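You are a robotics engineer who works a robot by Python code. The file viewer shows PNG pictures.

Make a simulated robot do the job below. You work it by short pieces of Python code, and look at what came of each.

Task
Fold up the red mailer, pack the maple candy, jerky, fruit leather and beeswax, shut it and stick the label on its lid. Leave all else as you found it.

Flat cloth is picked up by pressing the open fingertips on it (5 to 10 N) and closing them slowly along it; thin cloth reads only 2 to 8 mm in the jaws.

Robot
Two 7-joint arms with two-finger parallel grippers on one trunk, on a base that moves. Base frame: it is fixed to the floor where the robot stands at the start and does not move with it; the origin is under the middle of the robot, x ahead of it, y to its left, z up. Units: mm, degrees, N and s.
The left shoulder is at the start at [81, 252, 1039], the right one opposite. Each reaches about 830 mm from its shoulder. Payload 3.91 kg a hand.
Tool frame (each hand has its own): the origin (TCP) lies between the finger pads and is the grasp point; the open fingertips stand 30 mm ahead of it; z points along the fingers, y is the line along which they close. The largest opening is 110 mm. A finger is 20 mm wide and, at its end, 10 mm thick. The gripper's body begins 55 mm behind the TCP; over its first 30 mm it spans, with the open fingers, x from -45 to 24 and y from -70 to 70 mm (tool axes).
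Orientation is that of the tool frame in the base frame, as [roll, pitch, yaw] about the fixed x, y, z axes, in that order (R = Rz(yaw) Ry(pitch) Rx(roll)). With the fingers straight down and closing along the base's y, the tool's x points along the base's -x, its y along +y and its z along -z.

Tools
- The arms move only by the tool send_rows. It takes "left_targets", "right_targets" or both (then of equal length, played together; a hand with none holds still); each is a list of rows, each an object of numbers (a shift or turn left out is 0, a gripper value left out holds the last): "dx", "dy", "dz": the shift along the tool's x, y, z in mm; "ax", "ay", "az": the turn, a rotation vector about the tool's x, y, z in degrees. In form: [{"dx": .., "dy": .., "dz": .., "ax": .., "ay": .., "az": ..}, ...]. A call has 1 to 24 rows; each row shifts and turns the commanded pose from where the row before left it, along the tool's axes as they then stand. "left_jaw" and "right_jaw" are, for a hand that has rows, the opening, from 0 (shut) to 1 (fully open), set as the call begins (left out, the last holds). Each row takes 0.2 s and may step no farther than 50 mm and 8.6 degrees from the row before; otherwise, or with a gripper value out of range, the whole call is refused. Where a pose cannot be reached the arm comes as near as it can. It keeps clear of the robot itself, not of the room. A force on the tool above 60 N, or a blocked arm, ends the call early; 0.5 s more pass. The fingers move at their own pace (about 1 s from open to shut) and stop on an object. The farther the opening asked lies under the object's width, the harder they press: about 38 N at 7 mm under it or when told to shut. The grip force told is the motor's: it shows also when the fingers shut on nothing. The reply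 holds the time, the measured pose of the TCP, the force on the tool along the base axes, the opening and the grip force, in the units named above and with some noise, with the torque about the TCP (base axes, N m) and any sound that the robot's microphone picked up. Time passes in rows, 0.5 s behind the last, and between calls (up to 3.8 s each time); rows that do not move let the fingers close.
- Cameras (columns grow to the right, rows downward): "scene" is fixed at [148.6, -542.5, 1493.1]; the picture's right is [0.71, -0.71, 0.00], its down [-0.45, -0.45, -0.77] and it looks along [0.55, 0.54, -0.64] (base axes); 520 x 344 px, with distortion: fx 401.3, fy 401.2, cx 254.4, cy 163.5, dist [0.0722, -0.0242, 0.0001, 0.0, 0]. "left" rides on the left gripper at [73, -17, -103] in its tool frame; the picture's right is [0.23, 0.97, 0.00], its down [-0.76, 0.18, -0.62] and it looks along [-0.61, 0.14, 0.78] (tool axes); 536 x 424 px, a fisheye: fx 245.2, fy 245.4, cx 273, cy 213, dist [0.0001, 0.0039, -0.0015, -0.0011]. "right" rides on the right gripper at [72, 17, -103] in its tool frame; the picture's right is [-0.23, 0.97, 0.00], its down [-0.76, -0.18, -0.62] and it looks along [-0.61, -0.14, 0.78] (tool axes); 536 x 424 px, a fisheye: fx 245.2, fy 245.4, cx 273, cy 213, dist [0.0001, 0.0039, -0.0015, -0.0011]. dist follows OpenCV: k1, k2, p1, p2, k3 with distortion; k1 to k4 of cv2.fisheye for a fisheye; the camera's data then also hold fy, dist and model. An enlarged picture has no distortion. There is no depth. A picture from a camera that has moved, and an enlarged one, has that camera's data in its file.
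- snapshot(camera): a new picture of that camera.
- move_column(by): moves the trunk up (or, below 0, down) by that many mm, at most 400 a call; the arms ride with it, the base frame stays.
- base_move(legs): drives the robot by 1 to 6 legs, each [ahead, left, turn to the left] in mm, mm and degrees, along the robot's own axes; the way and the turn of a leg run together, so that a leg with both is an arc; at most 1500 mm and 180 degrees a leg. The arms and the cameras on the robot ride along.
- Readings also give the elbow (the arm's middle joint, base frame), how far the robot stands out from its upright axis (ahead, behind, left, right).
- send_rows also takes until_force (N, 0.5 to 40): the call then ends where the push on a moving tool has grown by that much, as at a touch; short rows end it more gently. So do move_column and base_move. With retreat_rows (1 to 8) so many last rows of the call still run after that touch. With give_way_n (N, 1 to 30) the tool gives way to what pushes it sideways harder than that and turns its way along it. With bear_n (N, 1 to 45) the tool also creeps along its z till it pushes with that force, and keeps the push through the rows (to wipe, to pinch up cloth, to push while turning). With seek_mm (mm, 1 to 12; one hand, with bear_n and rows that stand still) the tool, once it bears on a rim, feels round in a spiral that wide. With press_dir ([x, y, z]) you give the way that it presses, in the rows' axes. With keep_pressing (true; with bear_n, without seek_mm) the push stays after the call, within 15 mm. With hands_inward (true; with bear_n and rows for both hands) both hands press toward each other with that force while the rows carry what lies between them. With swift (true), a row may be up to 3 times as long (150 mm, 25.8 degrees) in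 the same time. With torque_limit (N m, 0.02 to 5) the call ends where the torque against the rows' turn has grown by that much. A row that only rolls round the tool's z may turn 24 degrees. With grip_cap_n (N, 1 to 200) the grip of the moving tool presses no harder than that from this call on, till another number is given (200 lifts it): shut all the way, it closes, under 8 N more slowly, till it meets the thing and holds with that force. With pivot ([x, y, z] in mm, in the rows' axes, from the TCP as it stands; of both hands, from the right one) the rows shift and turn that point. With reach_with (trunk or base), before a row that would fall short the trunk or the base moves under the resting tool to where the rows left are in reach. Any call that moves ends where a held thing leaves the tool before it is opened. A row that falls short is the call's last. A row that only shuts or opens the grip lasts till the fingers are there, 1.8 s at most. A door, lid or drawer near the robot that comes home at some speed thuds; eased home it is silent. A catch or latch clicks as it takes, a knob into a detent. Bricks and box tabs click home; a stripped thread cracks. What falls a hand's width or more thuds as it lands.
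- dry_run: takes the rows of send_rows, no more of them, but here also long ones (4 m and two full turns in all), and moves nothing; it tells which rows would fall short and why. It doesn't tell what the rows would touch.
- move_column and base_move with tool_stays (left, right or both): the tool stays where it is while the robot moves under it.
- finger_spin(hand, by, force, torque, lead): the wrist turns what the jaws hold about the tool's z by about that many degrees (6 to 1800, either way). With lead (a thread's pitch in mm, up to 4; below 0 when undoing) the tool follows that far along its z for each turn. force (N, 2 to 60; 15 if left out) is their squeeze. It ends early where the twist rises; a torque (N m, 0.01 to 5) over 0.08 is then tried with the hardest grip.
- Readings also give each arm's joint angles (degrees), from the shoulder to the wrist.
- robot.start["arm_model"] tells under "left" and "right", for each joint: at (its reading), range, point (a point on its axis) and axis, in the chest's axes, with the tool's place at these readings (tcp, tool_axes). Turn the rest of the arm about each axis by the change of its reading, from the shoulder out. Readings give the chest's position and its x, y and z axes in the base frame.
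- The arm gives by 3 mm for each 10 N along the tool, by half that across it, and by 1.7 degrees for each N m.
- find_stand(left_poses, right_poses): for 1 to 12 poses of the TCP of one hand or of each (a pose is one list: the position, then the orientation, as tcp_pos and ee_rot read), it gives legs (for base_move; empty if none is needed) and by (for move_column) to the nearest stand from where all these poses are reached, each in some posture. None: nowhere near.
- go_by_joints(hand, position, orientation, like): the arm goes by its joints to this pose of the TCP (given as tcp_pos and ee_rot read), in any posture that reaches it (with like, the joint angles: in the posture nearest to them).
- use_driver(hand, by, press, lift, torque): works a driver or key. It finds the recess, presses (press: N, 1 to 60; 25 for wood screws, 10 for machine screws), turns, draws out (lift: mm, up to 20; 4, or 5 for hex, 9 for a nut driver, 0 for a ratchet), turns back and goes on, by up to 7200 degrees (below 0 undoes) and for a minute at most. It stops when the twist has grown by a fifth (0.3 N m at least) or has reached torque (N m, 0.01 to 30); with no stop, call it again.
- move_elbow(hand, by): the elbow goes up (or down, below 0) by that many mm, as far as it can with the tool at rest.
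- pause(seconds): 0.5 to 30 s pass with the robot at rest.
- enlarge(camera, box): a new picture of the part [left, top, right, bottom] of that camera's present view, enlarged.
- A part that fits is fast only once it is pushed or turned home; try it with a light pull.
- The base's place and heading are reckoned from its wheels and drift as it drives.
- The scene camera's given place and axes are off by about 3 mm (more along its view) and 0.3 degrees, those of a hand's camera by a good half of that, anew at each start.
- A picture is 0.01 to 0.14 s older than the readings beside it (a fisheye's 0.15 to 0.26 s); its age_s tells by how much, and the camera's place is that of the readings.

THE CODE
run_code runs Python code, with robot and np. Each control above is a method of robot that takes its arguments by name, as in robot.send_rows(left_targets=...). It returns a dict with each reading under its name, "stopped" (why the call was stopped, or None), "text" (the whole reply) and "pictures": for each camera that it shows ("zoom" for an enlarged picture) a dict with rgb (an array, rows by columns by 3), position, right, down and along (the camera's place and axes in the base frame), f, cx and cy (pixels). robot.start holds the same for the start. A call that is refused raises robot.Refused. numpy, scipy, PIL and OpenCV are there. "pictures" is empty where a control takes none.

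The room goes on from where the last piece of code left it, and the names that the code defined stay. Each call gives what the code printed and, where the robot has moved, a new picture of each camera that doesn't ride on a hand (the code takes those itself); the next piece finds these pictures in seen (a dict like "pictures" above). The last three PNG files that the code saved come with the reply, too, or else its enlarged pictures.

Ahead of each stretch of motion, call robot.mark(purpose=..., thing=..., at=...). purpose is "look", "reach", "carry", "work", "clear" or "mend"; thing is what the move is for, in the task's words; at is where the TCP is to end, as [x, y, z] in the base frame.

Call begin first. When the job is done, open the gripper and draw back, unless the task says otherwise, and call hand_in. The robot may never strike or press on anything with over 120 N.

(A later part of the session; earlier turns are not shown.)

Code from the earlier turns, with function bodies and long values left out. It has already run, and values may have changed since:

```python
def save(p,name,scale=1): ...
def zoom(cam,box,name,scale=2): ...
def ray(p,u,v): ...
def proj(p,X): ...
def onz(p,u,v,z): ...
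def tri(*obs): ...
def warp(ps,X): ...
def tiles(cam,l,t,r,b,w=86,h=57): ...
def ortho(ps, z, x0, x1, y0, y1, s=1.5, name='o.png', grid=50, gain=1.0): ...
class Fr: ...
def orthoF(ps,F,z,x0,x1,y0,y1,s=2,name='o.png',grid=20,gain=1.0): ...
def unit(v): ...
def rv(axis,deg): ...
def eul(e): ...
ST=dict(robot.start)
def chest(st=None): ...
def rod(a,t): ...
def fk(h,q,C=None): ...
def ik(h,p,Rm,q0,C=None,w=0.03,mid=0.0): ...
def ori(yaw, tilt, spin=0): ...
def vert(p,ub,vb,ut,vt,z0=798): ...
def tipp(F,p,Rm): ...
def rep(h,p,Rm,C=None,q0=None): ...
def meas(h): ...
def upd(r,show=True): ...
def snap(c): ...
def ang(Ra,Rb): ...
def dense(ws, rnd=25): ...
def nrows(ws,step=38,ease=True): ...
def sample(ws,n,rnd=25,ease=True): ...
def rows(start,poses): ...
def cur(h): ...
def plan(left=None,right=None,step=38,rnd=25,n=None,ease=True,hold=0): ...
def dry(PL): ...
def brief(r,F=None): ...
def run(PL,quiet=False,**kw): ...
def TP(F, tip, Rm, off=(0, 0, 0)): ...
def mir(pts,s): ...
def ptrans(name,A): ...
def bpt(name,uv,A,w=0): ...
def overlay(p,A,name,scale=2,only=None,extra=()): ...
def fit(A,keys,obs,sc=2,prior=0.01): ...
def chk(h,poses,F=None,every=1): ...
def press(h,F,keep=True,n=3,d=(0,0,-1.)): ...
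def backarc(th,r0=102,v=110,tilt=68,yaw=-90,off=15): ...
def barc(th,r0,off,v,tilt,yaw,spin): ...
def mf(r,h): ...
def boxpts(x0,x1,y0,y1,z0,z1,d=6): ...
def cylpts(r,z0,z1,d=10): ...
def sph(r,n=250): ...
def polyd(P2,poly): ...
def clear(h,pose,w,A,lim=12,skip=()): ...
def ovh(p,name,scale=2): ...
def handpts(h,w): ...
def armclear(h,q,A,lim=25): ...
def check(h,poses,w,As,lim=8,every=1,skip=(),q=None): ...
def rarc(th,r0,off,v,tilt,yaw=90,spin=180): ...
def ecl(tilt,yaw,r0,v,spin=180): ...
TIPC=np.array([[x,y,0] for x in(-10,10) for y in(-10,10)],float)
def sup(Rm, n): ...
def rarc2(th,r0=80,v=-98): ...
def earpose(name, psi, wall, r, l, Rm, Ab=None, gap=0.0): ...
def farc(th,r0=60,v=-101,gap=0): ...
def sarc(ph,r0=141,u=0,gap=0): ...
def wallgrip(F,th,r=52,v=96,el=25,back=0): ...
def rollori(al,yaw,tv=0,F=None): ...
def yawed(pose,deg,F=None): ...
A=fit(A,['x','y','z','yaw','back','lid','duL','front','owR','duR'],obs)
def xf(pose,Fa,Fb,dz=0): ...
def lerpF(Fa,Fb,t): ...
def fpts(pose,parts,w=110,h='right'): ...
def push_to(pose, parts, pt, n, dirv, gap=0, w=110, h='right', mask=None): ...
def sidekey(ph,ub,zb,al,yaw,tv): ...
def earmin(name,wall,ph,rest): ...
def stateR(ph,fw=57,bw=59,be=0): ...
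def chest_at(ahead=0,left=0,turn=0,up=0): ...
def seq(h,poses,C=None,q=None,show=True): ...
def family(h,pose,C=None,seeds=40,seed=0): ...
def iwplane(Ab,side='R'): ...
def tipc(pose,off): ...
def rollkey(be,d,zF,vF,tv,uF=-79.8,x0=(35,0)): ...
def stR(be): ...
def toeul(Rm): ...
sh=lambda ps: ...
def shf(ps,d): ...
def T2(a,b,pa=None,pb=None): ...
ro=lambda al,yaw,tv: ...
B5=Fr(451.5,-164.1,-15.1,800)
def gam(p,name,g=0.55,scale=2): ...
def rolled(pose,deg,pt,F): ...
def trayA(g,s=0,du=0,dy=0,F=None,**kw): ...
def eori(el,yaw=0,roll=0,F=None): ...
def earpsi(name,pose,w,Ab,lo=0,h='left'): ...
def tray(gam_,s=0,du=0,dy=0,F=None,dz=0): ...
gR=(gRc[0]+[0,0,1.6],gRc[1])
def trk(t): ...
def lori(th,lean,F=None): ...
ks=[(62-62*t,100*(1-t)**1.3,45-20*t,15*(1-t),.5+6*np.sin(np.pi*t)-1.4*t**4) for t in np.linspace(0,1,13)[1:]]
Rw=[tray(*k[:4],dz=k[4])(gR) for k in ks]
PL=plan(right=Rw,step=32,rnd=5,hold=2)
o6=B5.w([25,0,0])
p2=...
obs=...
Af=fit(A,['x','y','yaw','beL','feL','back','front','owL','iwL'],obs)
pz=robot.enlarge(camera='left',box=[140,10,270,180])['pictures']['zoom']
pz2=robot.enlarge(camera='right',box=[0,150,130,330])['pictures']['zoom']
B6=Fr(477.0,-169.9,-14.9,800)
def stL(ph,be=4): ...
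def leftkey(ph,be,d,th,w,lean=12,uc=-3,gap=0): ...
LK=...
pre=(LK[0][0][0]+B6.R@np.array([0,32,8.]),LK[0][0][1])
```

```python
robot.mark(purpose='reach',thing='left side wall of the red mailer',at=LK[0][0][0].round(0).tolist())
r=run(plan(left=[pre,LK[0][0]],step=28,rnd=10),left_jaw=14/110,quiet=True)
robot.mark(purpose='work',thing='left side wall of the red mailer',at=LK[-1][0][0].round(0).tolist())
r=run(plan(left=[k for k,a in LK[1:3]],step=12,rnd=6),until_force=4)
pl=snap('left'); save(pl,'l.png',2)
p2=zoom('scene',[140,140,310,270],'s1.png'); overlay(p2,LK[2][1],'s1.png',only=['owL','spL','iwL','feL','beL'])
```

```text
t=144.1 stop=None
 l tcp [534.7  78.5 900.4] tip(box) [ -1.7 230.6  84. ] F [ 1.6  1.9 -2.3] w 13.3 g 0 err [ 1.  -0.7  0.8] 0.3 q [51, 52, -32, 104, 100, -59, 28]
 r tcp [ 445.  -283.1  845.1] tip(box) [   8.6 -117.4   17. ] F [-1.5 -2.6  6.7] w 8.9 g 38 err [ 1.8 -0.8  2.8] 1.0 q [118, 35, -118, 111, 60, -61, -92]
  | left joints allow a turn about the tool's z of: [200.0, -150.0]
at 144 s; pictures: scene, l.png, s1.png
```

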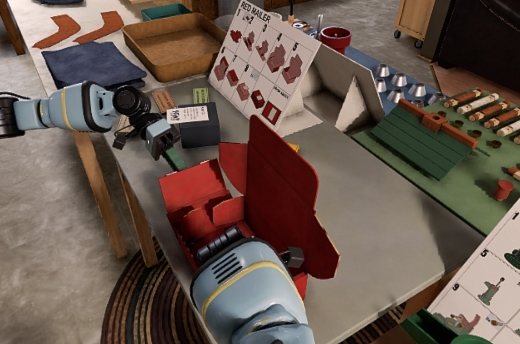

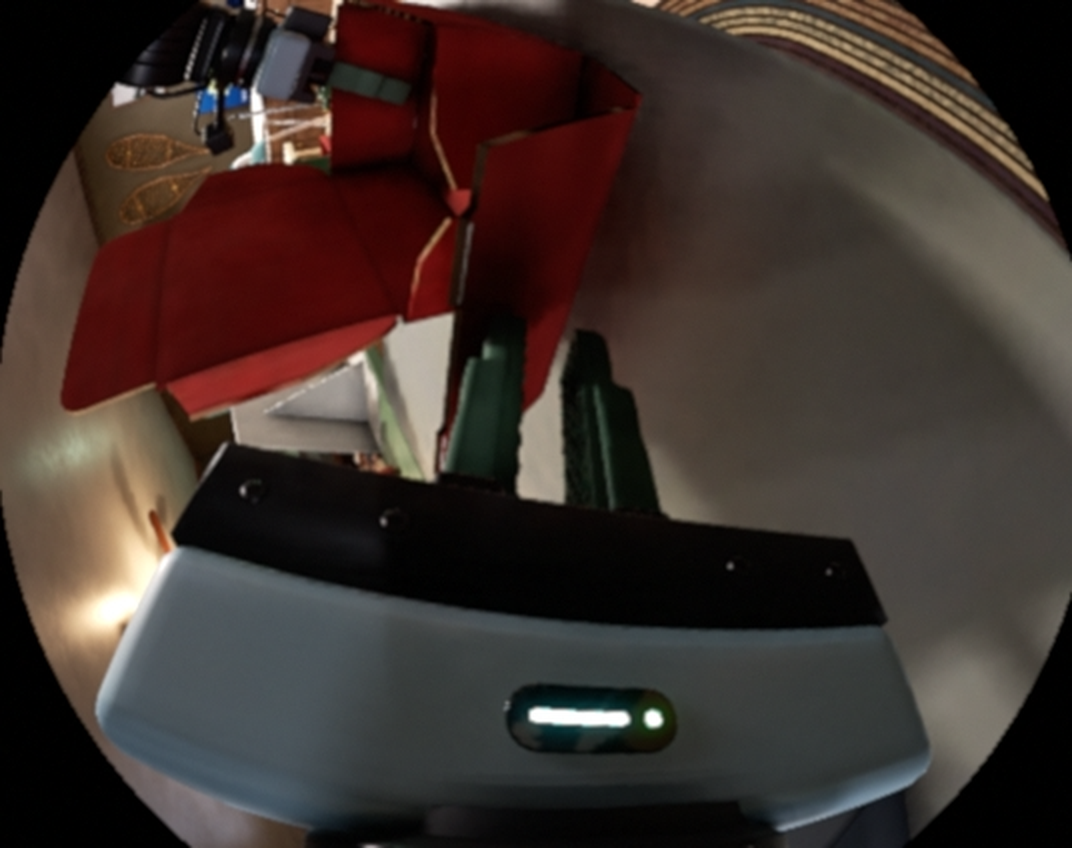

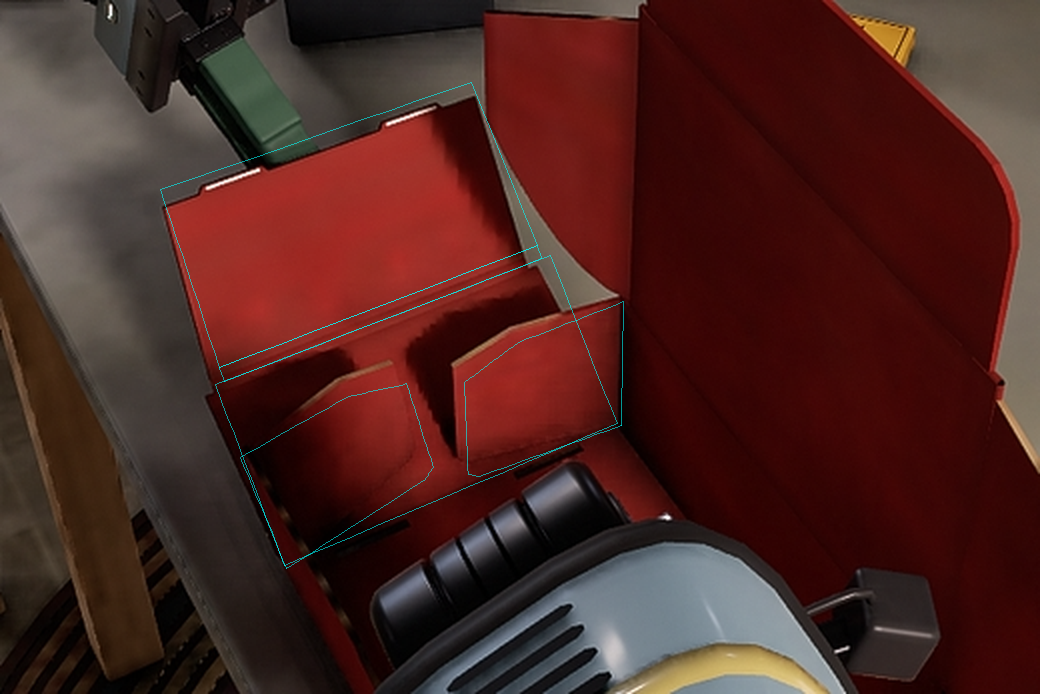

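```python
obs=[(p2,'beL',(137,187),(454,364)),(p2,'beL',(149,163),(510,329)),(p2,'beL',(152,115.5),(618,299)),(p2,'base',(77,117),(621,426)),(p2,'base',(-24,111.5),(408,522)),(p2,'base',(56,111.5),(581,449)),(p2,'base',(24,111.5),(516,474)),
(p2,'iwL',(70.5,280),(477,98)),(p2,'iwL',(-70.5,280),(165,208)),(p2,'owL',(77,197.5),(538,267)),(p2,'owL',(-77,197.5),(207,398)),(p2,'feL',(-137,187),(389,366)),(p2,'feL',(-149,163),(336,382)),(p2,'lid',(304,-107.5),(996,375)),(p2,'lid',(304,107.5),(641,5)),
(pl,'iwL',(-70.5,280),(482,146)),(pl,'owL',(-77,197.5),(640,94)),(pl,'owL',(-77,119),(586,58))]
Af=fit(dict(A,roll=0,z=802.5),['x','y','z','yaw','beL','feL','back','front','owL','iwL'],obs); print(B6.l(np.array([Af['x'],Af['y'],800])))
p3=zoom('scene',[170,180,250,240],'s3.png')
gam(p3,'s3.png',0.6)
pz=robot.enlarge(camera='left',box=[200,10,330,140])['pictures']['zoom']; gam(pz,'l1.png',0.55)
pz2=robot.enlarge(camera='right',box=[10,190,90,290])['pictures']['zoom']; gam(pz2,'r1.png',0.55)
print(ST['left_ft_torque'],ST['right_ft_torque'])
```

```text
{'x': 476.4, 'y': -171.3, 'z': 807.2, 'yaw': -15.1, 'beL': 80.5, 'feL': 77.1, 'back': 88.1, 'front': 80.2, 'owL': 24.2, 'iwL': 38.4} res [1.8 1.9 3.4 2.  2.  1.6 1.2 1.3 1.8 1.2 2.8 0.7 0.4 1.1 1.9 5.  4.5 7.3]
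[-0.16928984 -1.51306384  0.        ]
[0.07, -0.03, 0.05] [0.28, -0.31, 0.28]
at 144 s; pictures: s3.png, l1.png, r1.png
```

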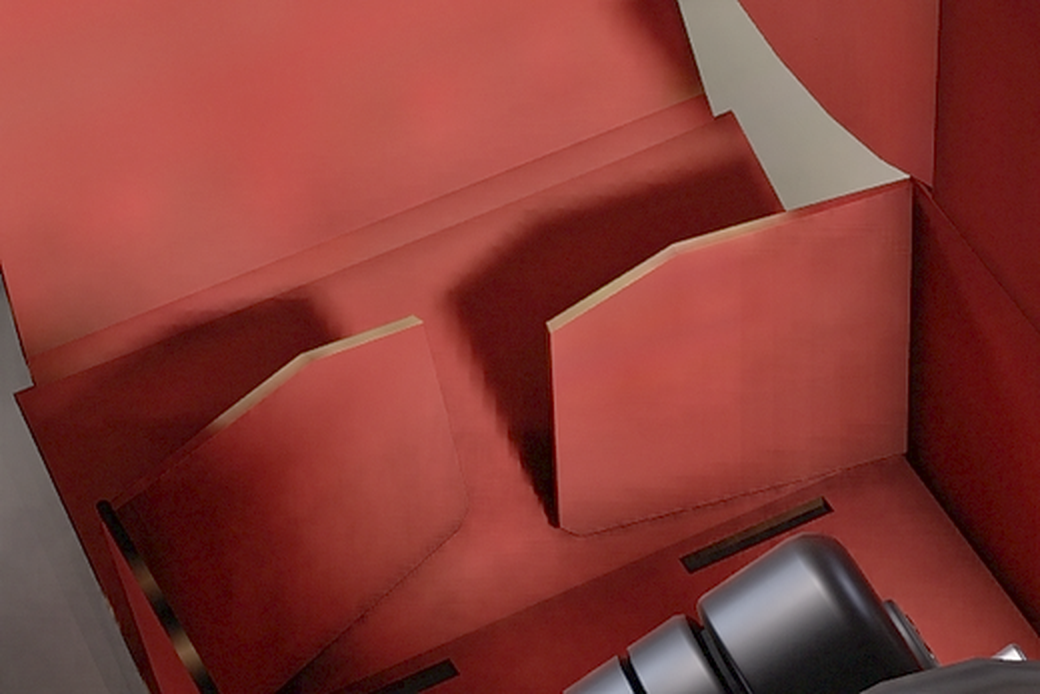

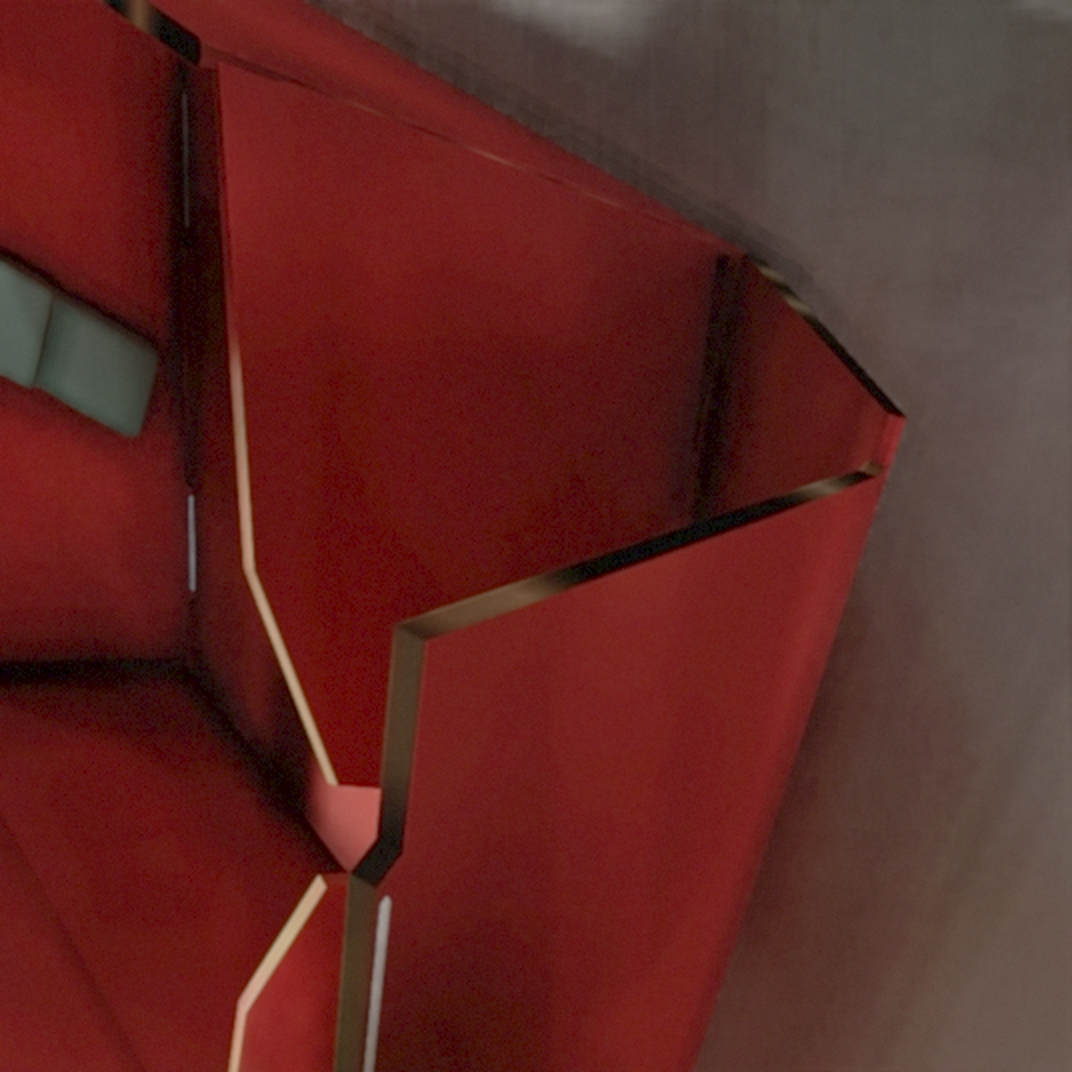

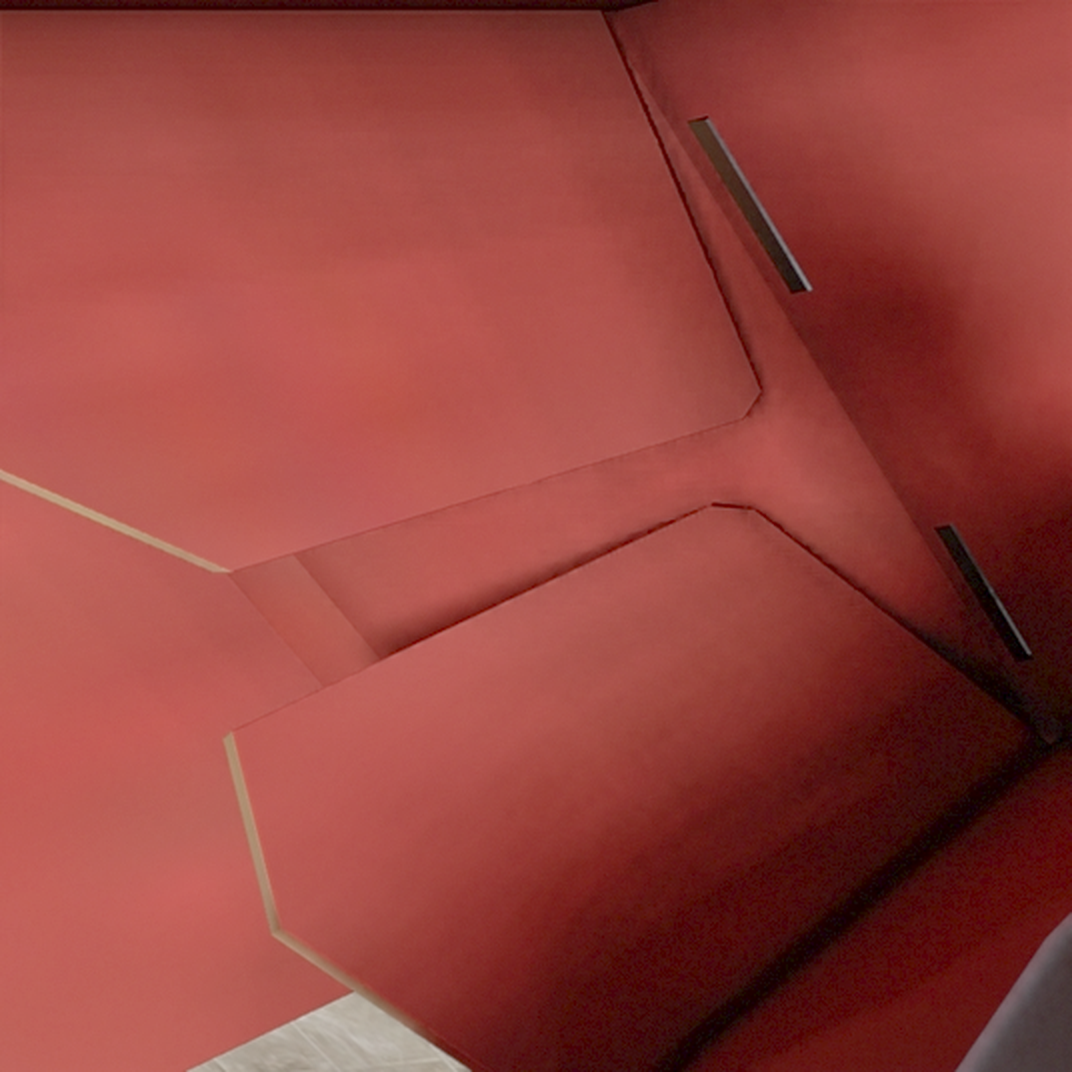

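```python
A.update(front=85,back=87.5,roll=0,z=802.5)
gR6=tray(0,0,25,0,dz=0)(gR)
print(B6.l(gR6[0]),B6.l(cur('right')[0]),B6.l(meas('right')[0]))
BEND=shf(cur('left'),[0,-20,-4])
def rest(g,be=26,**kw):
    Ab=trayA(g,F=B6,spL=be/2,iwL=be/2,**kw); Ab['owL']=max(20,g); return Ab
def eo(el,yaw,roll): return eori(el,yaw,roll,B6)
W=44
for el,yaw,roll,uc in ((52,15,40,-4),(50,20,45,-5),(48,15,30,-5)):
  print(el,yaw,roll,uc,ang(eo(el,yaw,roll),cur('left')[1]))
  for g,vc,zc in ((0,118,46),(16,130,46),(32,141,44),(48,150,38)):
    H=TP(B6,[uc,vc,zc],eo(el,yaw,roll)); Ab=rest(g); pb=earpsi('beL',H,W,Ab,75); pf=earpsi('feL',H,W,Ab,75)
    print('  ',g,pb,pf,clear('left',H,W,dict(Ab,beL=pb[0],feL=pf[0]),16,('beL','feL')))
seq('right',[tray(g,F=B6)(gR6) for g in (16,32,48)])
print(robot.dry_run(right_targets=rows(cur('right'),[tray(g,F=B6)(gR6) for g in range(6,49,6)]))['text'])
```

```text
[  -3.79000371 -117.27606692   43.23294465] [  -3.79000371 -117.27606692   42.33294465] [  -1.81660235 -117.62202156   45.1       ]
52 15 40 -4 61.11714425208986
   0 (np.float64(105.0), 62) (np.float64(91.0), 52) ['body-duL 11']
   16 (np.float64(109.0), 63) (np.float64(90.0), 53) ['body-duL 14']
   32 (np.float64(113.0), 65) (np.float64(91.0), 53) []
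   48 (np.float64(117.0), 69) (np.float64(100.0), 50) []
50 20 45 -5 59.134643385157524
   0 (np.float64(104.0), 64) (np.float64(92.0), 52) []
   16 (np.float64(109.0), 65) (np.float64(90.0), 52) []
   32 (np.float64(113.0), 66) (np.float64(91.0), 52) []
   48 (np.float64(116.0), 69) (np.float64(99.0), 47) []
48 15 30 -5 69.7906760601237
   0 (np.float64(101.0), 59) (np.float64(95.0), 50) ['cube-iwL 11']
   16 (np.float64(106.0), 59) (np.float64(95.0), 52) ['body-duL 9']
   32 (np.float64(110.0), 61) (np.float64(96.0), 52) []
   48 (np.float64(114.0), 65) (np.float64(103.0), 49) []
   r [122, 25, -113, 109, 68, -83, -95] e0 d420 elb [-135. -327.  388.]
   r [129, 10, -114, 101, 78, -97, -97] e0 d454 elb [-122. -245.  429.]
   r [134, -6, -118, 87, 86, -107, -104] e0 d507 elb [-133. -148.  452.]
every row is in reach
at 144 s; pictures: scene
```

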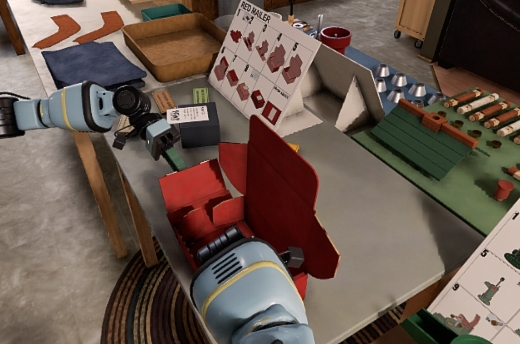

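```python
W=60
for el,yaw,roll,uc in ((50,25,42,0),(48,27,40,0)):
  print(el,yaw,roll,uc,ang(eo(el,yaw,roll),cur('left')[1]))
  for g,vc,zc in ((0,116,45),(16,129,45),(32,140,43),(48,150,38)):
    H=TP(B6,[uc,vc,zc],eo(el,yaw,roll)); Ab=rest(g); pb=earpsi('beL',H,W,Ab,75); pf=earpsi('feL',H,W,Ab,75)
    print('  ',g,pb,pf,clear('left',H,W,dict(Ab,beL=pb[0],feL=pf[0]),16,('beL','feL')),tipc(H,(0,35,0)).round(0),tipc(H,(0,-35,0)).round(0))
Rh=eo(49,26,41)
UP=TP(B6,[-3,218,142],lori(50,14))
M1=TP(B6,[-3,190,122],eo(47,22,55))
M2=TP(B6,[0,152,56],Rh); M3=TP(B6,[0,116,45],Rh)
print(ang(UP[1],M1[1]),ang(M1[1],Rh))
check('left',sample([BEND,UP],4,0,False),2,rest(0),lim=12)
check('left',sample([UP,M1,M2,M3],10,12,False),W,rest(0),lim=14)
```

```text
50 25 42 0 65.5240763640699
   0 (np.float64(108.0), 50) (np.float64(96.0), 46) ['tip+-owL 15'] [-31. 121.  30.] [ 31. 111.  60.]
   16 (np.float64(113.0), 51) (np.float64(92.0), 49) [] [-31. 134.  30.] [ 31. 124.  60.]
   32 (np.float64(119.0), 53) (np.float64(91.0), 49) [] [-31. 145.  28.] [ 31. 135.  58.]
   48 (np.float64(123.0), 58) (np.float64(101.0), 43) ['tip+-owL 13'] [-31. 155.  23.] [ 31. 145.  53.]
48 27 40 0 68.32251044342938
   0 (np.float64(105.0), 48) (np.float64(99.0), 45) ['cube-iwL 15'] [-31. 119.  30.] [ 31. 113.  60.]
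   16 (np.float64(111.0), 49) (np.float64(95.0), 50) [] [-31. 132.  30.] [ 31. 126.  60.]
   32 (np.float64(117.0), 51) (np.float64(94.0), 50) [] [-31. 143.  28.] [ 31. 137.  58.]
   48 (np.float64(122.0), 54) (np.float64(103.0), 39) ['tip+-owL 13', 'tip+-TABLE 16'] [-31. 153.  23.] [ 31. 147.  53.]
49.930318742521926 17.296796818047007
l 0 [ -3. 213.  95.] q [54, 51, -33, 107, 96, -59, 34]  fin+-iwL 12
l 1 [ -3. 214. 111.] q [56, 52, -34, 109, 95, -60, 37]  
l 2 [ -3. 216. 126.] q [58, 53, -34, 111, 94, -62, 41]  
l 3 [ -3. 218. 142.] q [61, 54, -35, 112, 93, -63, 44]  
l 0 [ -3. 214. 139.] q [61, 53, -34, 113, 90, -63, 53]  
l 1 [ -3. 210. 136.] q [62, 53, -36, 114, 88, -63, 63]  
l 2 [ -2. 205. 133.] q [63, 53, -38, 114, 86, -63, 72]  
l 3 [ -3. 201. 130.] q [65, 53, -40, 115, 85, -63, 81]  
l 4 [ -3. 197. 127.] q [66, 52, -42, 115, 83, -64, 91]  
l 5 [ -3. 193. 124.] q [68, 52, -44, 115, 82, -64, 99]  
l 6 [ -3. 185. 113.] q [68, 50, -46, 115, 79, -64, 108]  
l 7 [ -1. 168.  84.] q [66, 47, -48, 114, 73, -63, 118]  
l 8 [ -0. 150.  57.] q [63, 43, -49, 112, 66, -63, 125]  tip+-feL 14; tip--beL 12; cube-iwL 12
l 9 [ -0. 116.  45.] q [63, 37, -50, 111, 61, -64, 128]  tip+-feL 0; fin+-feL 0; tip--beL 0; fin--beL 2
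at 144 s; pictures: none, as the robot has not moved
```

```python
BEND=shf(cur('left'),[0,-24,0]); BEND=(BEND[0],BEND[1])
UP=TP(B6,[-3,212,140],lori(50,14))
robot.mark(purpose='mend',thing='left side wall of the red mailer',at=UP[0].round(0).tolist())
r=run(plan(left=[BEND,UP],step=22,rnd=3),left_jaw=0)
pl=snap('left'); save(pl,'l.png',2)
p2=zoom('scene',[140,140,310,270],'s1.png'); overlay(p2,rest(0,beL=81,feL=76),'s1.png',only=['owL','spL','iwL','feL','beL'])
```

```text
t=145.5 stop=None
 l tcp [529.9  59.  958.9] tip(box) [ -0.5 212.5 140.2] F [ 0.6 -0.2 -0.4] w 0.1 g 28 err [ 2.6 -0.2  0.2] 0.2 q [60, 52, -34, 112, 92, -64, 44]
 r tcp [ 444.4 -281.7  845.3] tip(box) [   7.7 -116.6   17.2] F [-1.2  0.7  5. ] w 8.8 g 37 err [1.2 0.6 3. ] 0.4 q [118, 34, -118, 111, 60, -62, -92]
  | left joints allow a turn about the tool's z of: [210.0, -130.0]
at 146 s; pictures: scene, l.png, s1.png
```

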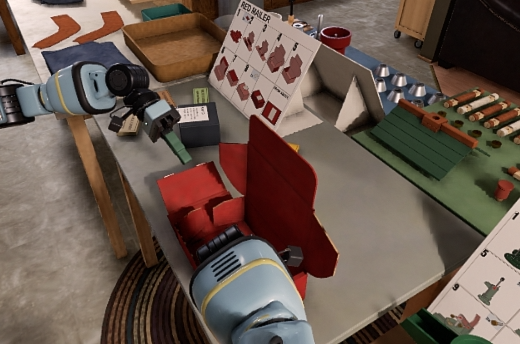

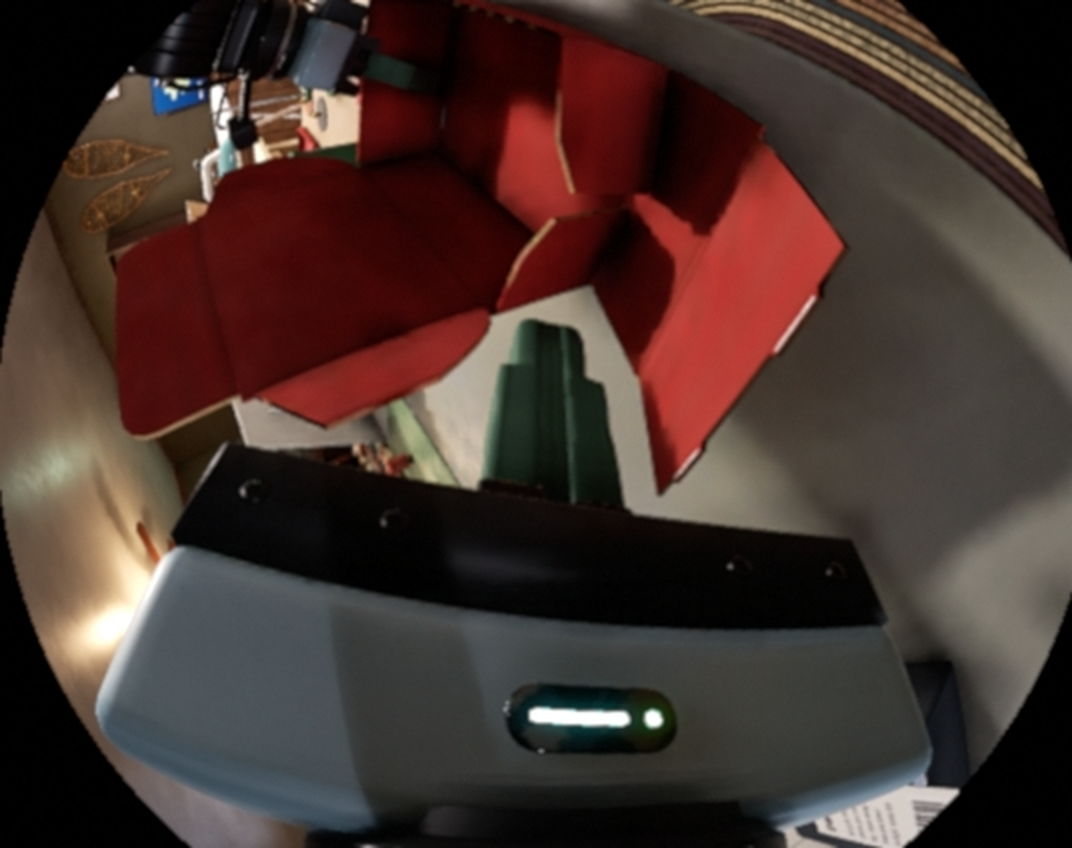

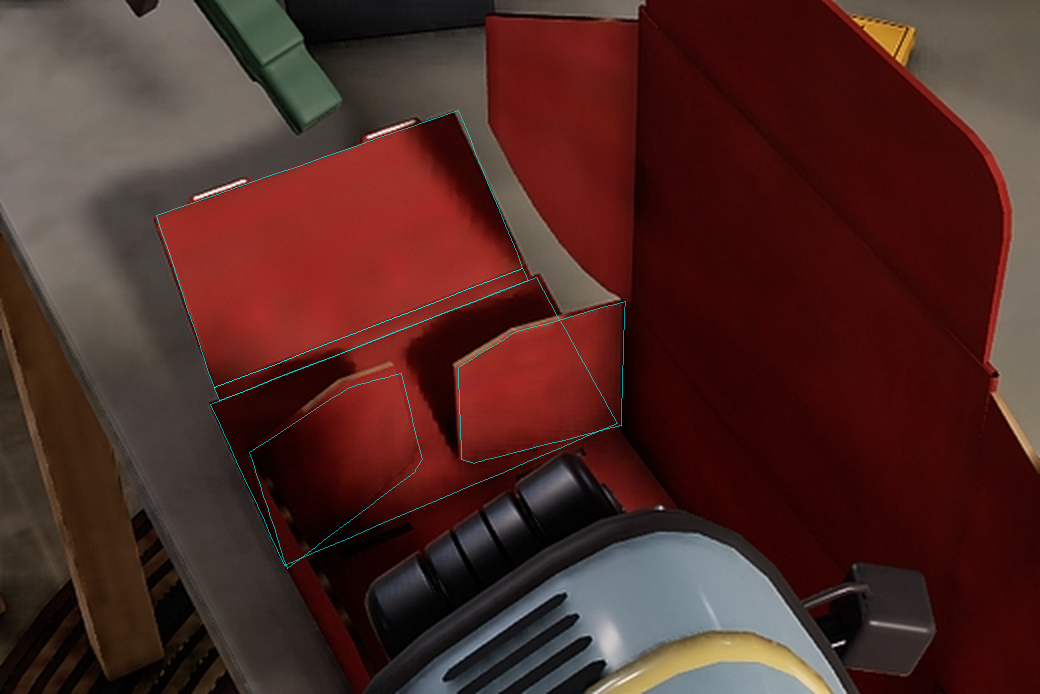

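```python
A.update(front=83)
M2=TP(B6,[0,154,58],Rh); M3=TP(B6,[0,115,45],Rh)
PL=plan(left=[M1,M2,M3],step=36,rnd=12)
robot.mark(purpose='mend',thing='left ears of the red mailer',at=M3[0].round(0).tolist())
r=run(PL,left_jaw=60/110)
pl=snap('left'); save(pl,'l.png',2)
p2=zoom('scene',[140,140,310,270],'s1.png')
```

```text
t=148.3 stop=None
 l tcp [504.3 -39.2 867.5] tip(box) [  1.4 115.6  44.9] F [-0.1  1.5 -0.2] w 59.7 g 0 err [ 1.5  0.3 -0.1] 0.2 q [60, 36, -47, 111, 60, -66, 127]
 r tcp [ 444.5 -282.   845.3] tip(box) [   8.  -116.8   17.2] F [ 0.6 -0.5  8. ] w 8.8 g 38 err [1.3 0.3 3. ] 0.7 q [118, 34, -118, 111, 60, -62, -92]
  | left joints allow a turn about the tool's z of: [360.0, -80.0]
at 148 s; pictures: scene, l.png, s1.png
```

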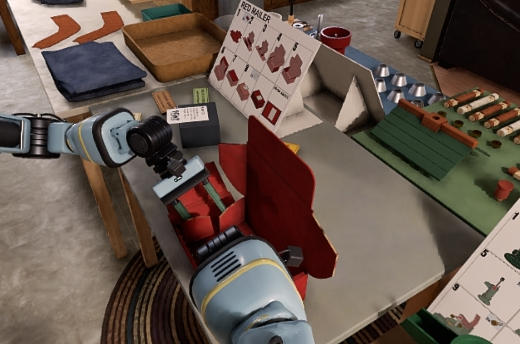

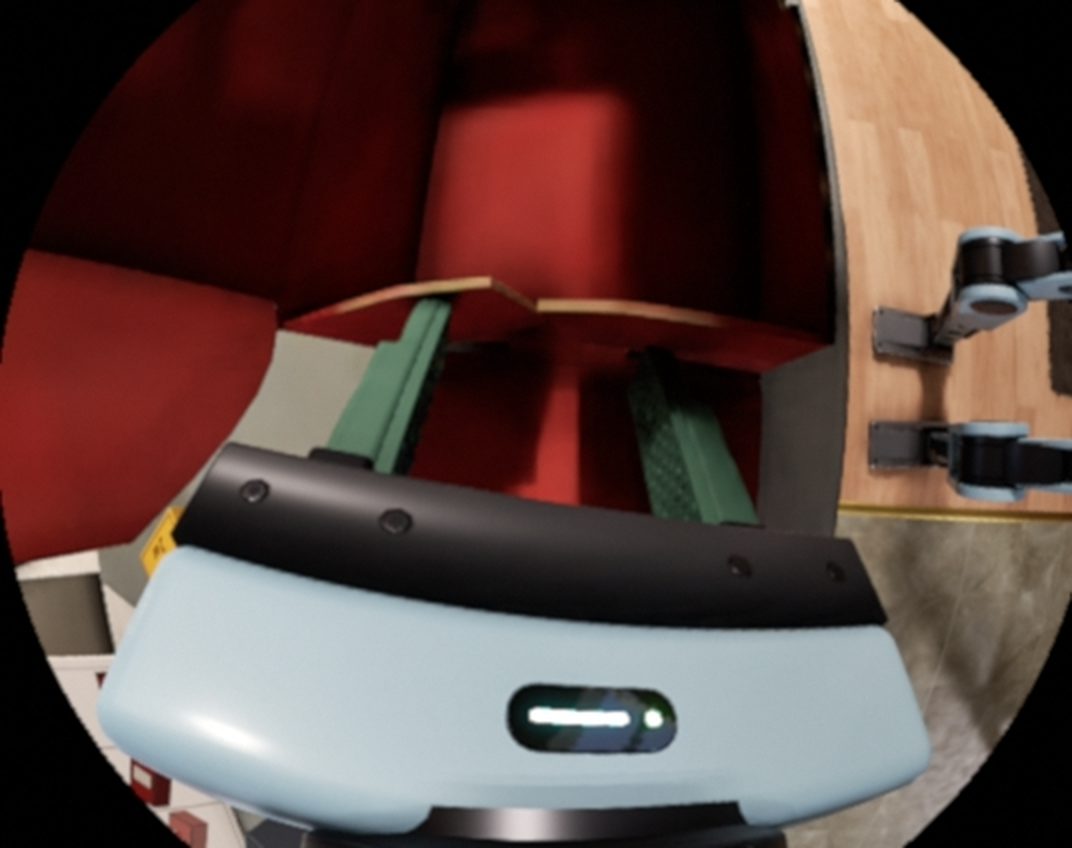

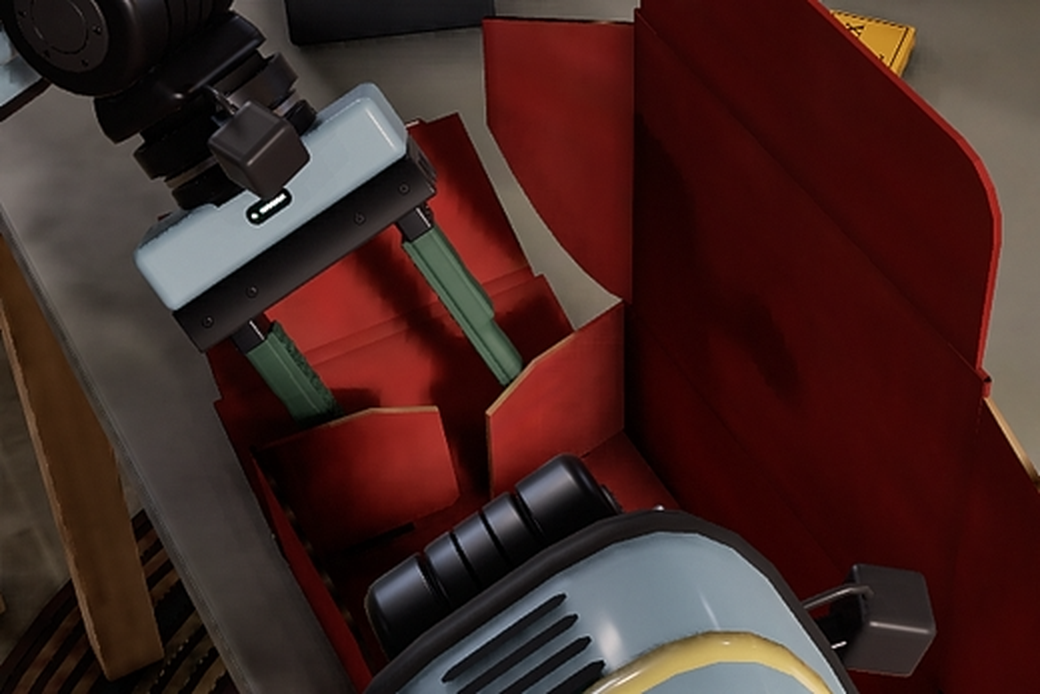

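```python
GS=[3,9,15,21,27,33,39,45,50,50]
lv=lambda g:np.interp(g,[0,16,32,50],[115,129,140,151]); lz=lambda g:np.interp(g,[0,16,32,50],[45,45,43,38])
PL={'left':[TP(B6,[0,lv(g),lz(g)],Rh) for g in GS],'right':[tray(g,F=B6,dz=.5*g/50)(gR6) for g in GS]}
if 'short' not in dry(PL)['text']:
    robot.mark(purpose='mend',thing='left side wall of the red mailer',at=PL['right'][-1][0].round(0).tolist())
    r=run(PL,torque_limit=0.9); print(r['right_ft_torque'])
    pl=snap('left'); save(pl,'l.png',2)
    pr=snap('right'); save(pr,'r.png',2)
```

```text
dry 10 rows: every row is in reach
t=150.8 stop=None
 l tcp [513.4  -3.7 860.3] tip(box) [  1.1 152.2  37.7] F [-0.5  0.7  0. ] w 59.7 g 0 err [ 1.4  1.  -0.3] 0.1 q [59, 41, -45, 111, 64, -64, 123]
 r tcp [ 472.4 -170.5 1010.9] tip(box) [  5.8 -23.5 192.9] F [ 1.  -0.6  0.5] w 8.8 g 38 err [-0.5  0.   0.7] 0.4 q [136, -9, -120, 85, 89, -107, -105]
  | left joints allow a turn about the tool's z of: [310.0, -90.0]
  | right joints allow a turn about the tool's z of: [270.0, -60.0]
[0.05, -0.03, -0.12]
at 151 s; pictures: scene, l.png, r.png
```

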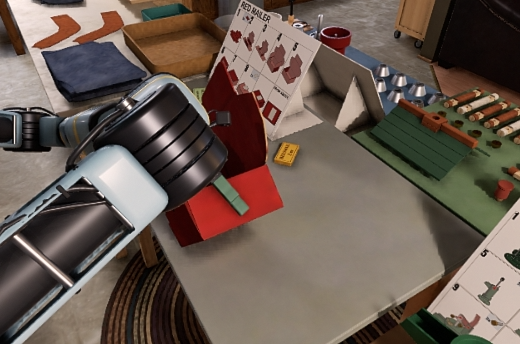

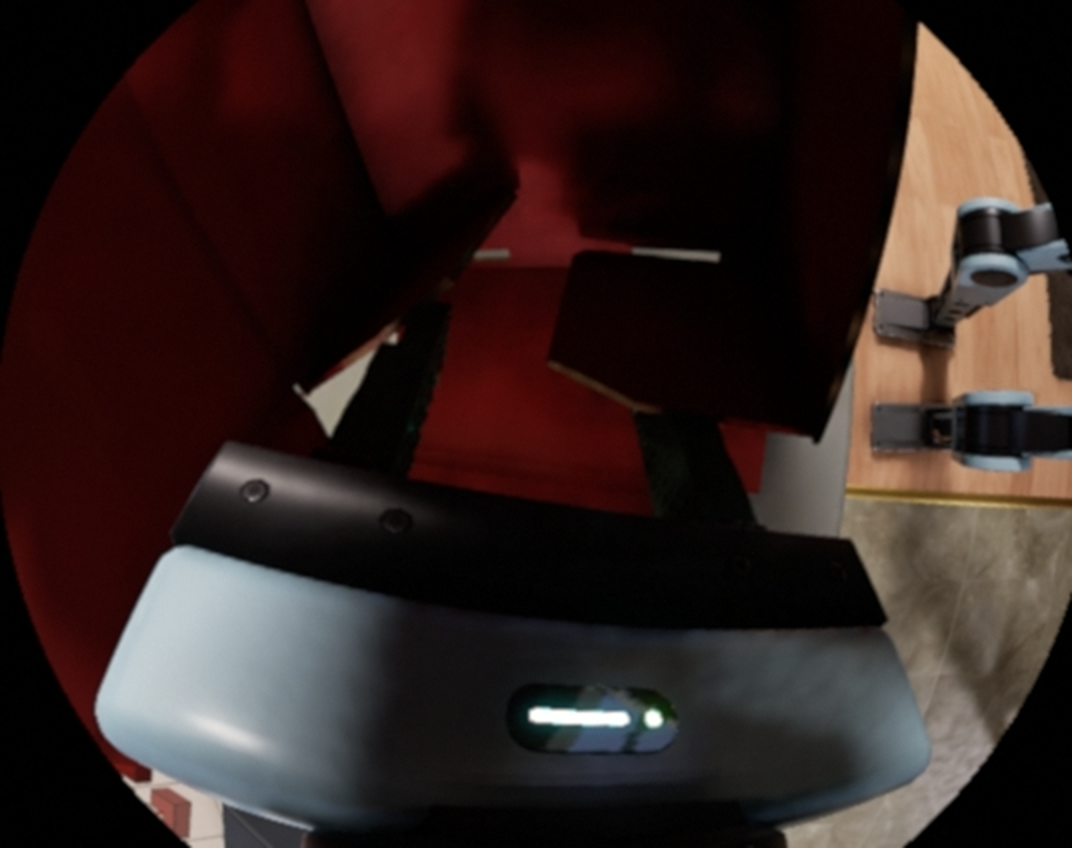

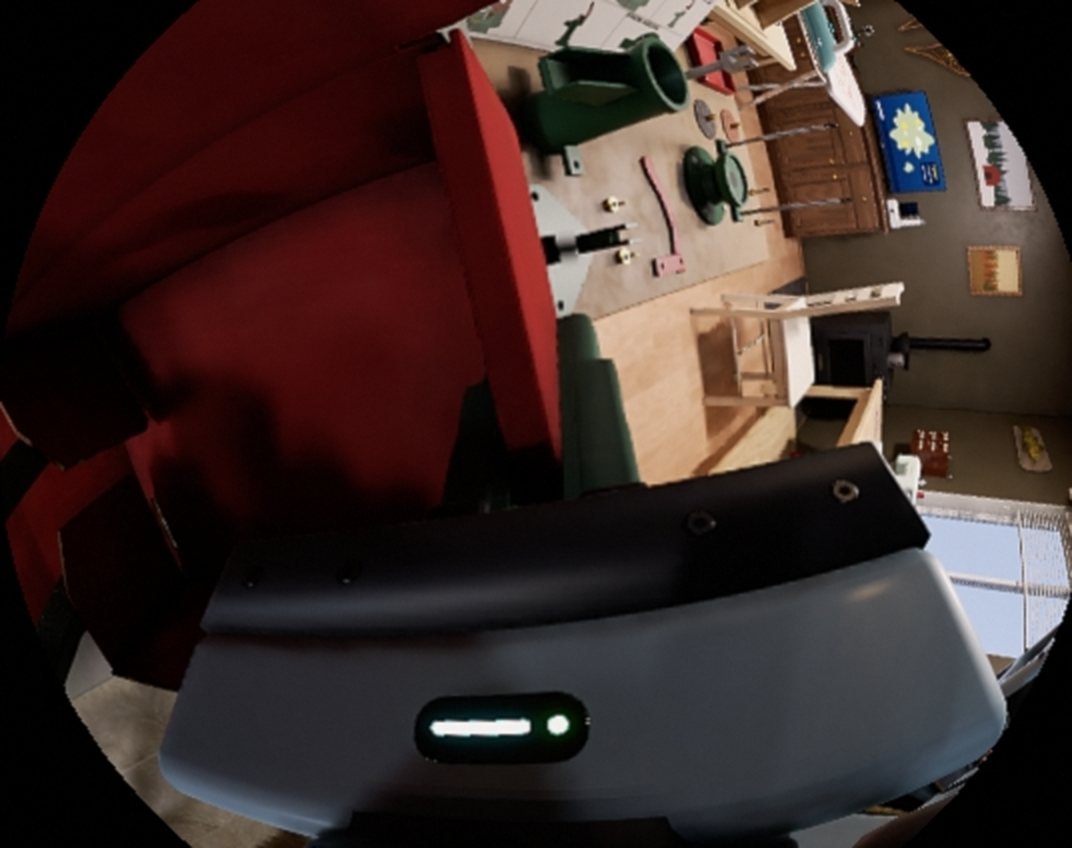

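```python
for s in (0,30,50):
    print(s,robot.dry_run(right_targets=rows(cur('right'),[tray(g,s*(g-50)/13,F=B6,dz=.5)(gR6) for g in (54,58,63)]))['text']); seq('right',[tray(63,s,F=B6)(gR6)])
def tA(g,s=0,be=26,**kw):
    Ab=trayA(g,s,F=B6,spL=be/2,iwL=be/2,beL=86,feL=84); Ab.update(kw); return Ab
def flappose(g,s,du,Rm,uv=(258,165),gap=0):
    Ab=tA(g,s,duL=du); X=bpt('duL',uv,Ab); n=bpt('duL',uv,Ab,1.)-X
    off=float((-(TIPC@Rm.T)@n).max())+gap
    return (X+n*off-30*Rm[:,2],Rm),Ab
Rf=lori(50,35)
E1=TP(B6,[-3,200,66],Rh)
F0,_=flappose(50,0,29,Rf,gap=10); F1,a1=flappose(50,0,-3,Rf); F2,a2=flappose(63,40,-3,Rf)
E2=(F0[0]+B6.R@np.array([-35,-10,8.]),Rf)
print(ang(Rh,Rf))
check('left',sample([cur('left'),E1],3,0,False),60,tA(50),lim=12,skip=('beL','feL'))
check('left',sample([E1,E2,F0],8,10,False),2,tA(50),lim=16)
check('left',[F1,F2],2,[a1,a2],lim=16)
for g,s in ((50,0),(63,40)):
    Ab=tA(g,s,duL=-3); print('iw edge',B6.l(bpt('iwL',(70.5,280),Ab)).round(0),'flap',[B6.l(bpt('duL',uv,Ab)).round(0).tolist() for uv in ((191,163),(218,178),(273,178))])
```

```text
0 right hand would fall short: row 1, 2, 3 (row 1: the arm would meet the robot's body; short by 7.0 mm and 2.0 degrees; no clear posture reaches the last pose from here; it does with the base 0.0 mm ahead and 100.0 to the left; it does with the tool turned by [30.0, 2.0, 5.0] degrees about the base axes; with reach_with the robot looks for a place from which the rows are in reach)
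   r [136, -23, -125, 69, 91, -115, -116] e2 d562 elb [-163.  -57.  445.]
30 right hand would fall short: row 2, 3 (row 2: the arm would meet the robot's body; short by 8.0 mm and 4.0 degrees; no clear posture reaches the last pose from here; it does with the base 71.0 mm ahead and 71.0 to the left; it does with the tool turned by [15.0, 1.0, 2.0] degrees about the base axes; with reach_with the robot looks for a place from which the rows are in reach)
   r [137, -18, -125, 75, 90, -115, -113] e0 d543 elb [-154.  -82.  454.]
50 right hand would fall short: row 2, 3 (row 2: the arm would meet the robot's body; short by 5.0 mm and 3.0 degrees; no clear posture reaches the last pose from here; it does with the base 71.0 mm ahead and 71.0 to the left; it does with the tool turned by [15.0, 1.0, 2.0] degrees about the base axes; with reach_with the robot looks for a place from which the rows are in reach)
   r [137, -15, -125, 80, 90, -114, -112] e0 d529 elb [-149. -100.  461.]
66.96101144562634
l 0 [ -1. 167.  47.] q [59, 43, -44, 112, 67, -65, 122]  
l 1 [ -2. 184.  57.] q [59, 46, -42, 113, 69, -65, 121]  
l 2 [ -3. 200.  66.] q [59, 48, -41, 114, 72, -65, 120]  
l 0 [ -2. 210.  71.] q [58, 51, -41, 116, 70, -62, 113]  
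l 1 [ -1. 219.  76.] q [57, 54, -41, 118, 69, -58, 105]  
l 2 [ -0. 229.  82.] q [56, 56, -40, 119, 68, -54, 97]  
l 3 [  0. 238.  87.] q [54, 59, -40, 121, 67, -49, 89]  
l 4 [  1. 247.  93.] q [53, 62, -40, 121, 68, -44, 80]  
l 5 [  1. 256.  99.] q [51, 65, -40, 122, 69, -38, 70]  
l 6 [  1. 265. 105.] q [50, 68, -40, 122, 72, -32, 59]  
l 7 [ 36. 277.  98.] q [53, 64, -40, 113, 79, -34, 48]  tip+-duL 9; tip--duL 15
l 0 [ 78. 287.  83.] q [52, 54, -32, 103, 82, -42, 37]  tip+-duL 0; fin+-duL 14; tip--duL 0; fin--duL 12
l 1 [ 77. 261.  43.] q [50, 49, -35, 101, 77, -39, 37]  tip+-duL 1; fin+-duL 13; tip--duL 0; fin--duL 12
iw edge [ 71. 272.  37.] flap [[84.0, 234.0, 42.0], [86.0, 265.0, 48.0], [87.0, 307.0, 83.0]]
iw edge [ 71. 232.  37.] flap [[84.0, 200.0, 15.0], [86.0, 231.0, 14.0], [87.0, 280.0, 39.0]]
at 151 s; pictures: scene
```

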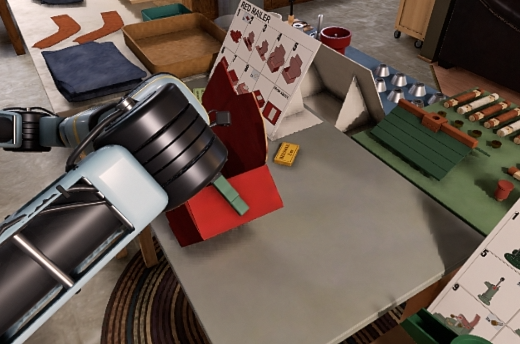

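```python
def Fk(s,du,dy):
    p,Rm=tray(0,s,du,dy,F=B6)((B6.w([0,0,0]),B6.R)); return Fr(p[0],p[1],B6.a+dy,800)
def tA2(g,k,be=26,**kw):
    Ab=trayA(g,*k,F=B6,spL=be/2,iwL=be/2,beL=86,feL=84); Ab.update(kw); return Ab
def flappose(g,k,du,uv=(256,163),gap=0,o=(50,35)):
    Rm=lori(*o,Fk(*k)); Ab=tA2(g,k,duL=du); X=bpt('duL',uv,Ab); n=bpt('duL',uv,Ab,1.)-X
    off=float((-(TIPC@Rm.T)@n).max())+gap
    return (X+n*off-30*Rm[:,2],Rm),Ab
KE=np.array([95,15,12.])
ts=[.12,.32,.55,.78,.93,1]
Rs=[tray(50+13*t**1.3,*(KE*t),F=B6,dz=.5)(gR6) for t in ts]
print(robot.dry_run(right_targets=rows(cur('right'),Rs))['text']); seq('right',Rs[-1:])
LF=[flappose(50+13*t**1.3,KE*t,-3) for t in ts]
check('left',[x[0] for x in LF],2,[x[1] for x in LF],lim=14)
F0=flappose(50,(0,0,0),29,gap=10)[0]; F1=flappose(50,(0,0,0),-3)[0]
E1=TP(B6,[-3,200,66],Rh); E2=TP(B6,[8,262,92],lori(48,33))
check('left',sample([E1,E2,F0],8,10,False),2,tA(50),lim=16)
```

```text
every row is in reach
   r [140, -6, -126, 92, 78, -107, -116] e0 d487 elb [-141. -153.  479.]
l 0 [ 75. 276.  81.] q [54, 56, -38, 105, 78, -38, 43]  tip+-duL 0; fin+-duL 13; tip--duL 0; fin--duL 12
l 1 [ 71. 263.  75.] q [52, 54, -38, 108, 69, -37, 52]  tip+-duL 0; fin+-duL 13; tip--duL 0; fin--duL 12
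l 2 [ 65. 248.  66.] q [49, 51, -36, 110, 59, -38, 60]  tip+-duL 1; fin+-duL 13; tip--duL 0; fin--duL 12
l 3 [ 59. 232.  55.] q [46, 47, -35, 112, 49, -41, 67]  tip+-duL 1; fin+-duL 13; tip--duL 0; fin--duL 12
l 4 [ 55. 221.  48.] q [44, 44, -34, 113, 42, -42, 71]  tip+-duL 1; fin+-duL 13; tip--duL 0; fin--duL 12
l 5 [ 53. 216.  44.] q [43, 43, -33, 114, 40, -43, 72]  tip+-duL 1; fin+-duL 13; tip--duL 0; fin--duL 12
l 0 [ -1. 209.  69.] q [58, 51, -41, 115, 71, -62, 112]  
l 1 [  1. 218.  72.] q [58, 53, -41, 117, 70, -59, 104]  
l 2 [  2. 226.  76.] q [57, 55, -41, 118, 69, -55, 96]  
l 3 [  4. 235.  79.] q [56, 58, -41, 119, 68, -51, 88]  
l 4 [  5. 243.  83.] q [54, 60, -41, 119, 69, -46, 79]  
l 5 [  7. 251.  87.] q [53, 63, -41, 119, 70, -41, 69]  
l 6 [  8. 260.  91.] q [52, 65, -42, 119, 72, -36, 57]  
l 7 [ 37. 274.  98.] q [53, 63, -41, 113, 79, -34, 48]  tip+-duL 9; tip--duL 15
at 151 s; pictures: scene
```

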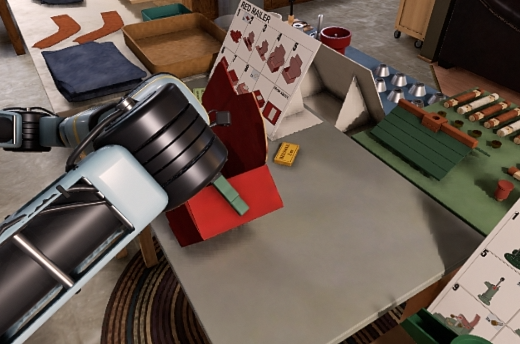

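```python
robot.mark(purpose='mend',thing='left dust flap of the red mailer',at=F1[0].round(0).tolist())
r=run({'left':sample([cur('left'),E1],2,0,False)},quiet=True)
r=run(plan(left=[E2,F0,F1],step=38,rnd=8),left_jaw=0)
pl=snap('left'); save(pl,'l.png',2); overlay(pl,tA(50,duL=-3),'l2.png',only=['duL','owL','spL','iwL','lid'])
```

```text
t=154.6 stop=None
 l tcp [611.9 107.3 898.9] tip(box) [ 76.3 283.8  83. ] F [-0.1 -0.8  0.5] w 0.2 g 20 err [-1.3 -0.6 -0.5] 0.2 q [56, 57, -40, 102, 85, -37, 37]
 r tcp [ 471.9 -170.9 1009.4] tip(box) [  5.6 -24.  191.4] F [-0.2  0.5  0.1] w 8.8 g 38 err [-1.  -0.4 -0.8] 0.2 q [135, -9, -120, 85, 89, -107, -105]
  | left joints allow a turn about the tool's z of: [210.0, -140.0]
at 155 s; pictures: scene, l.png, l2.png
```

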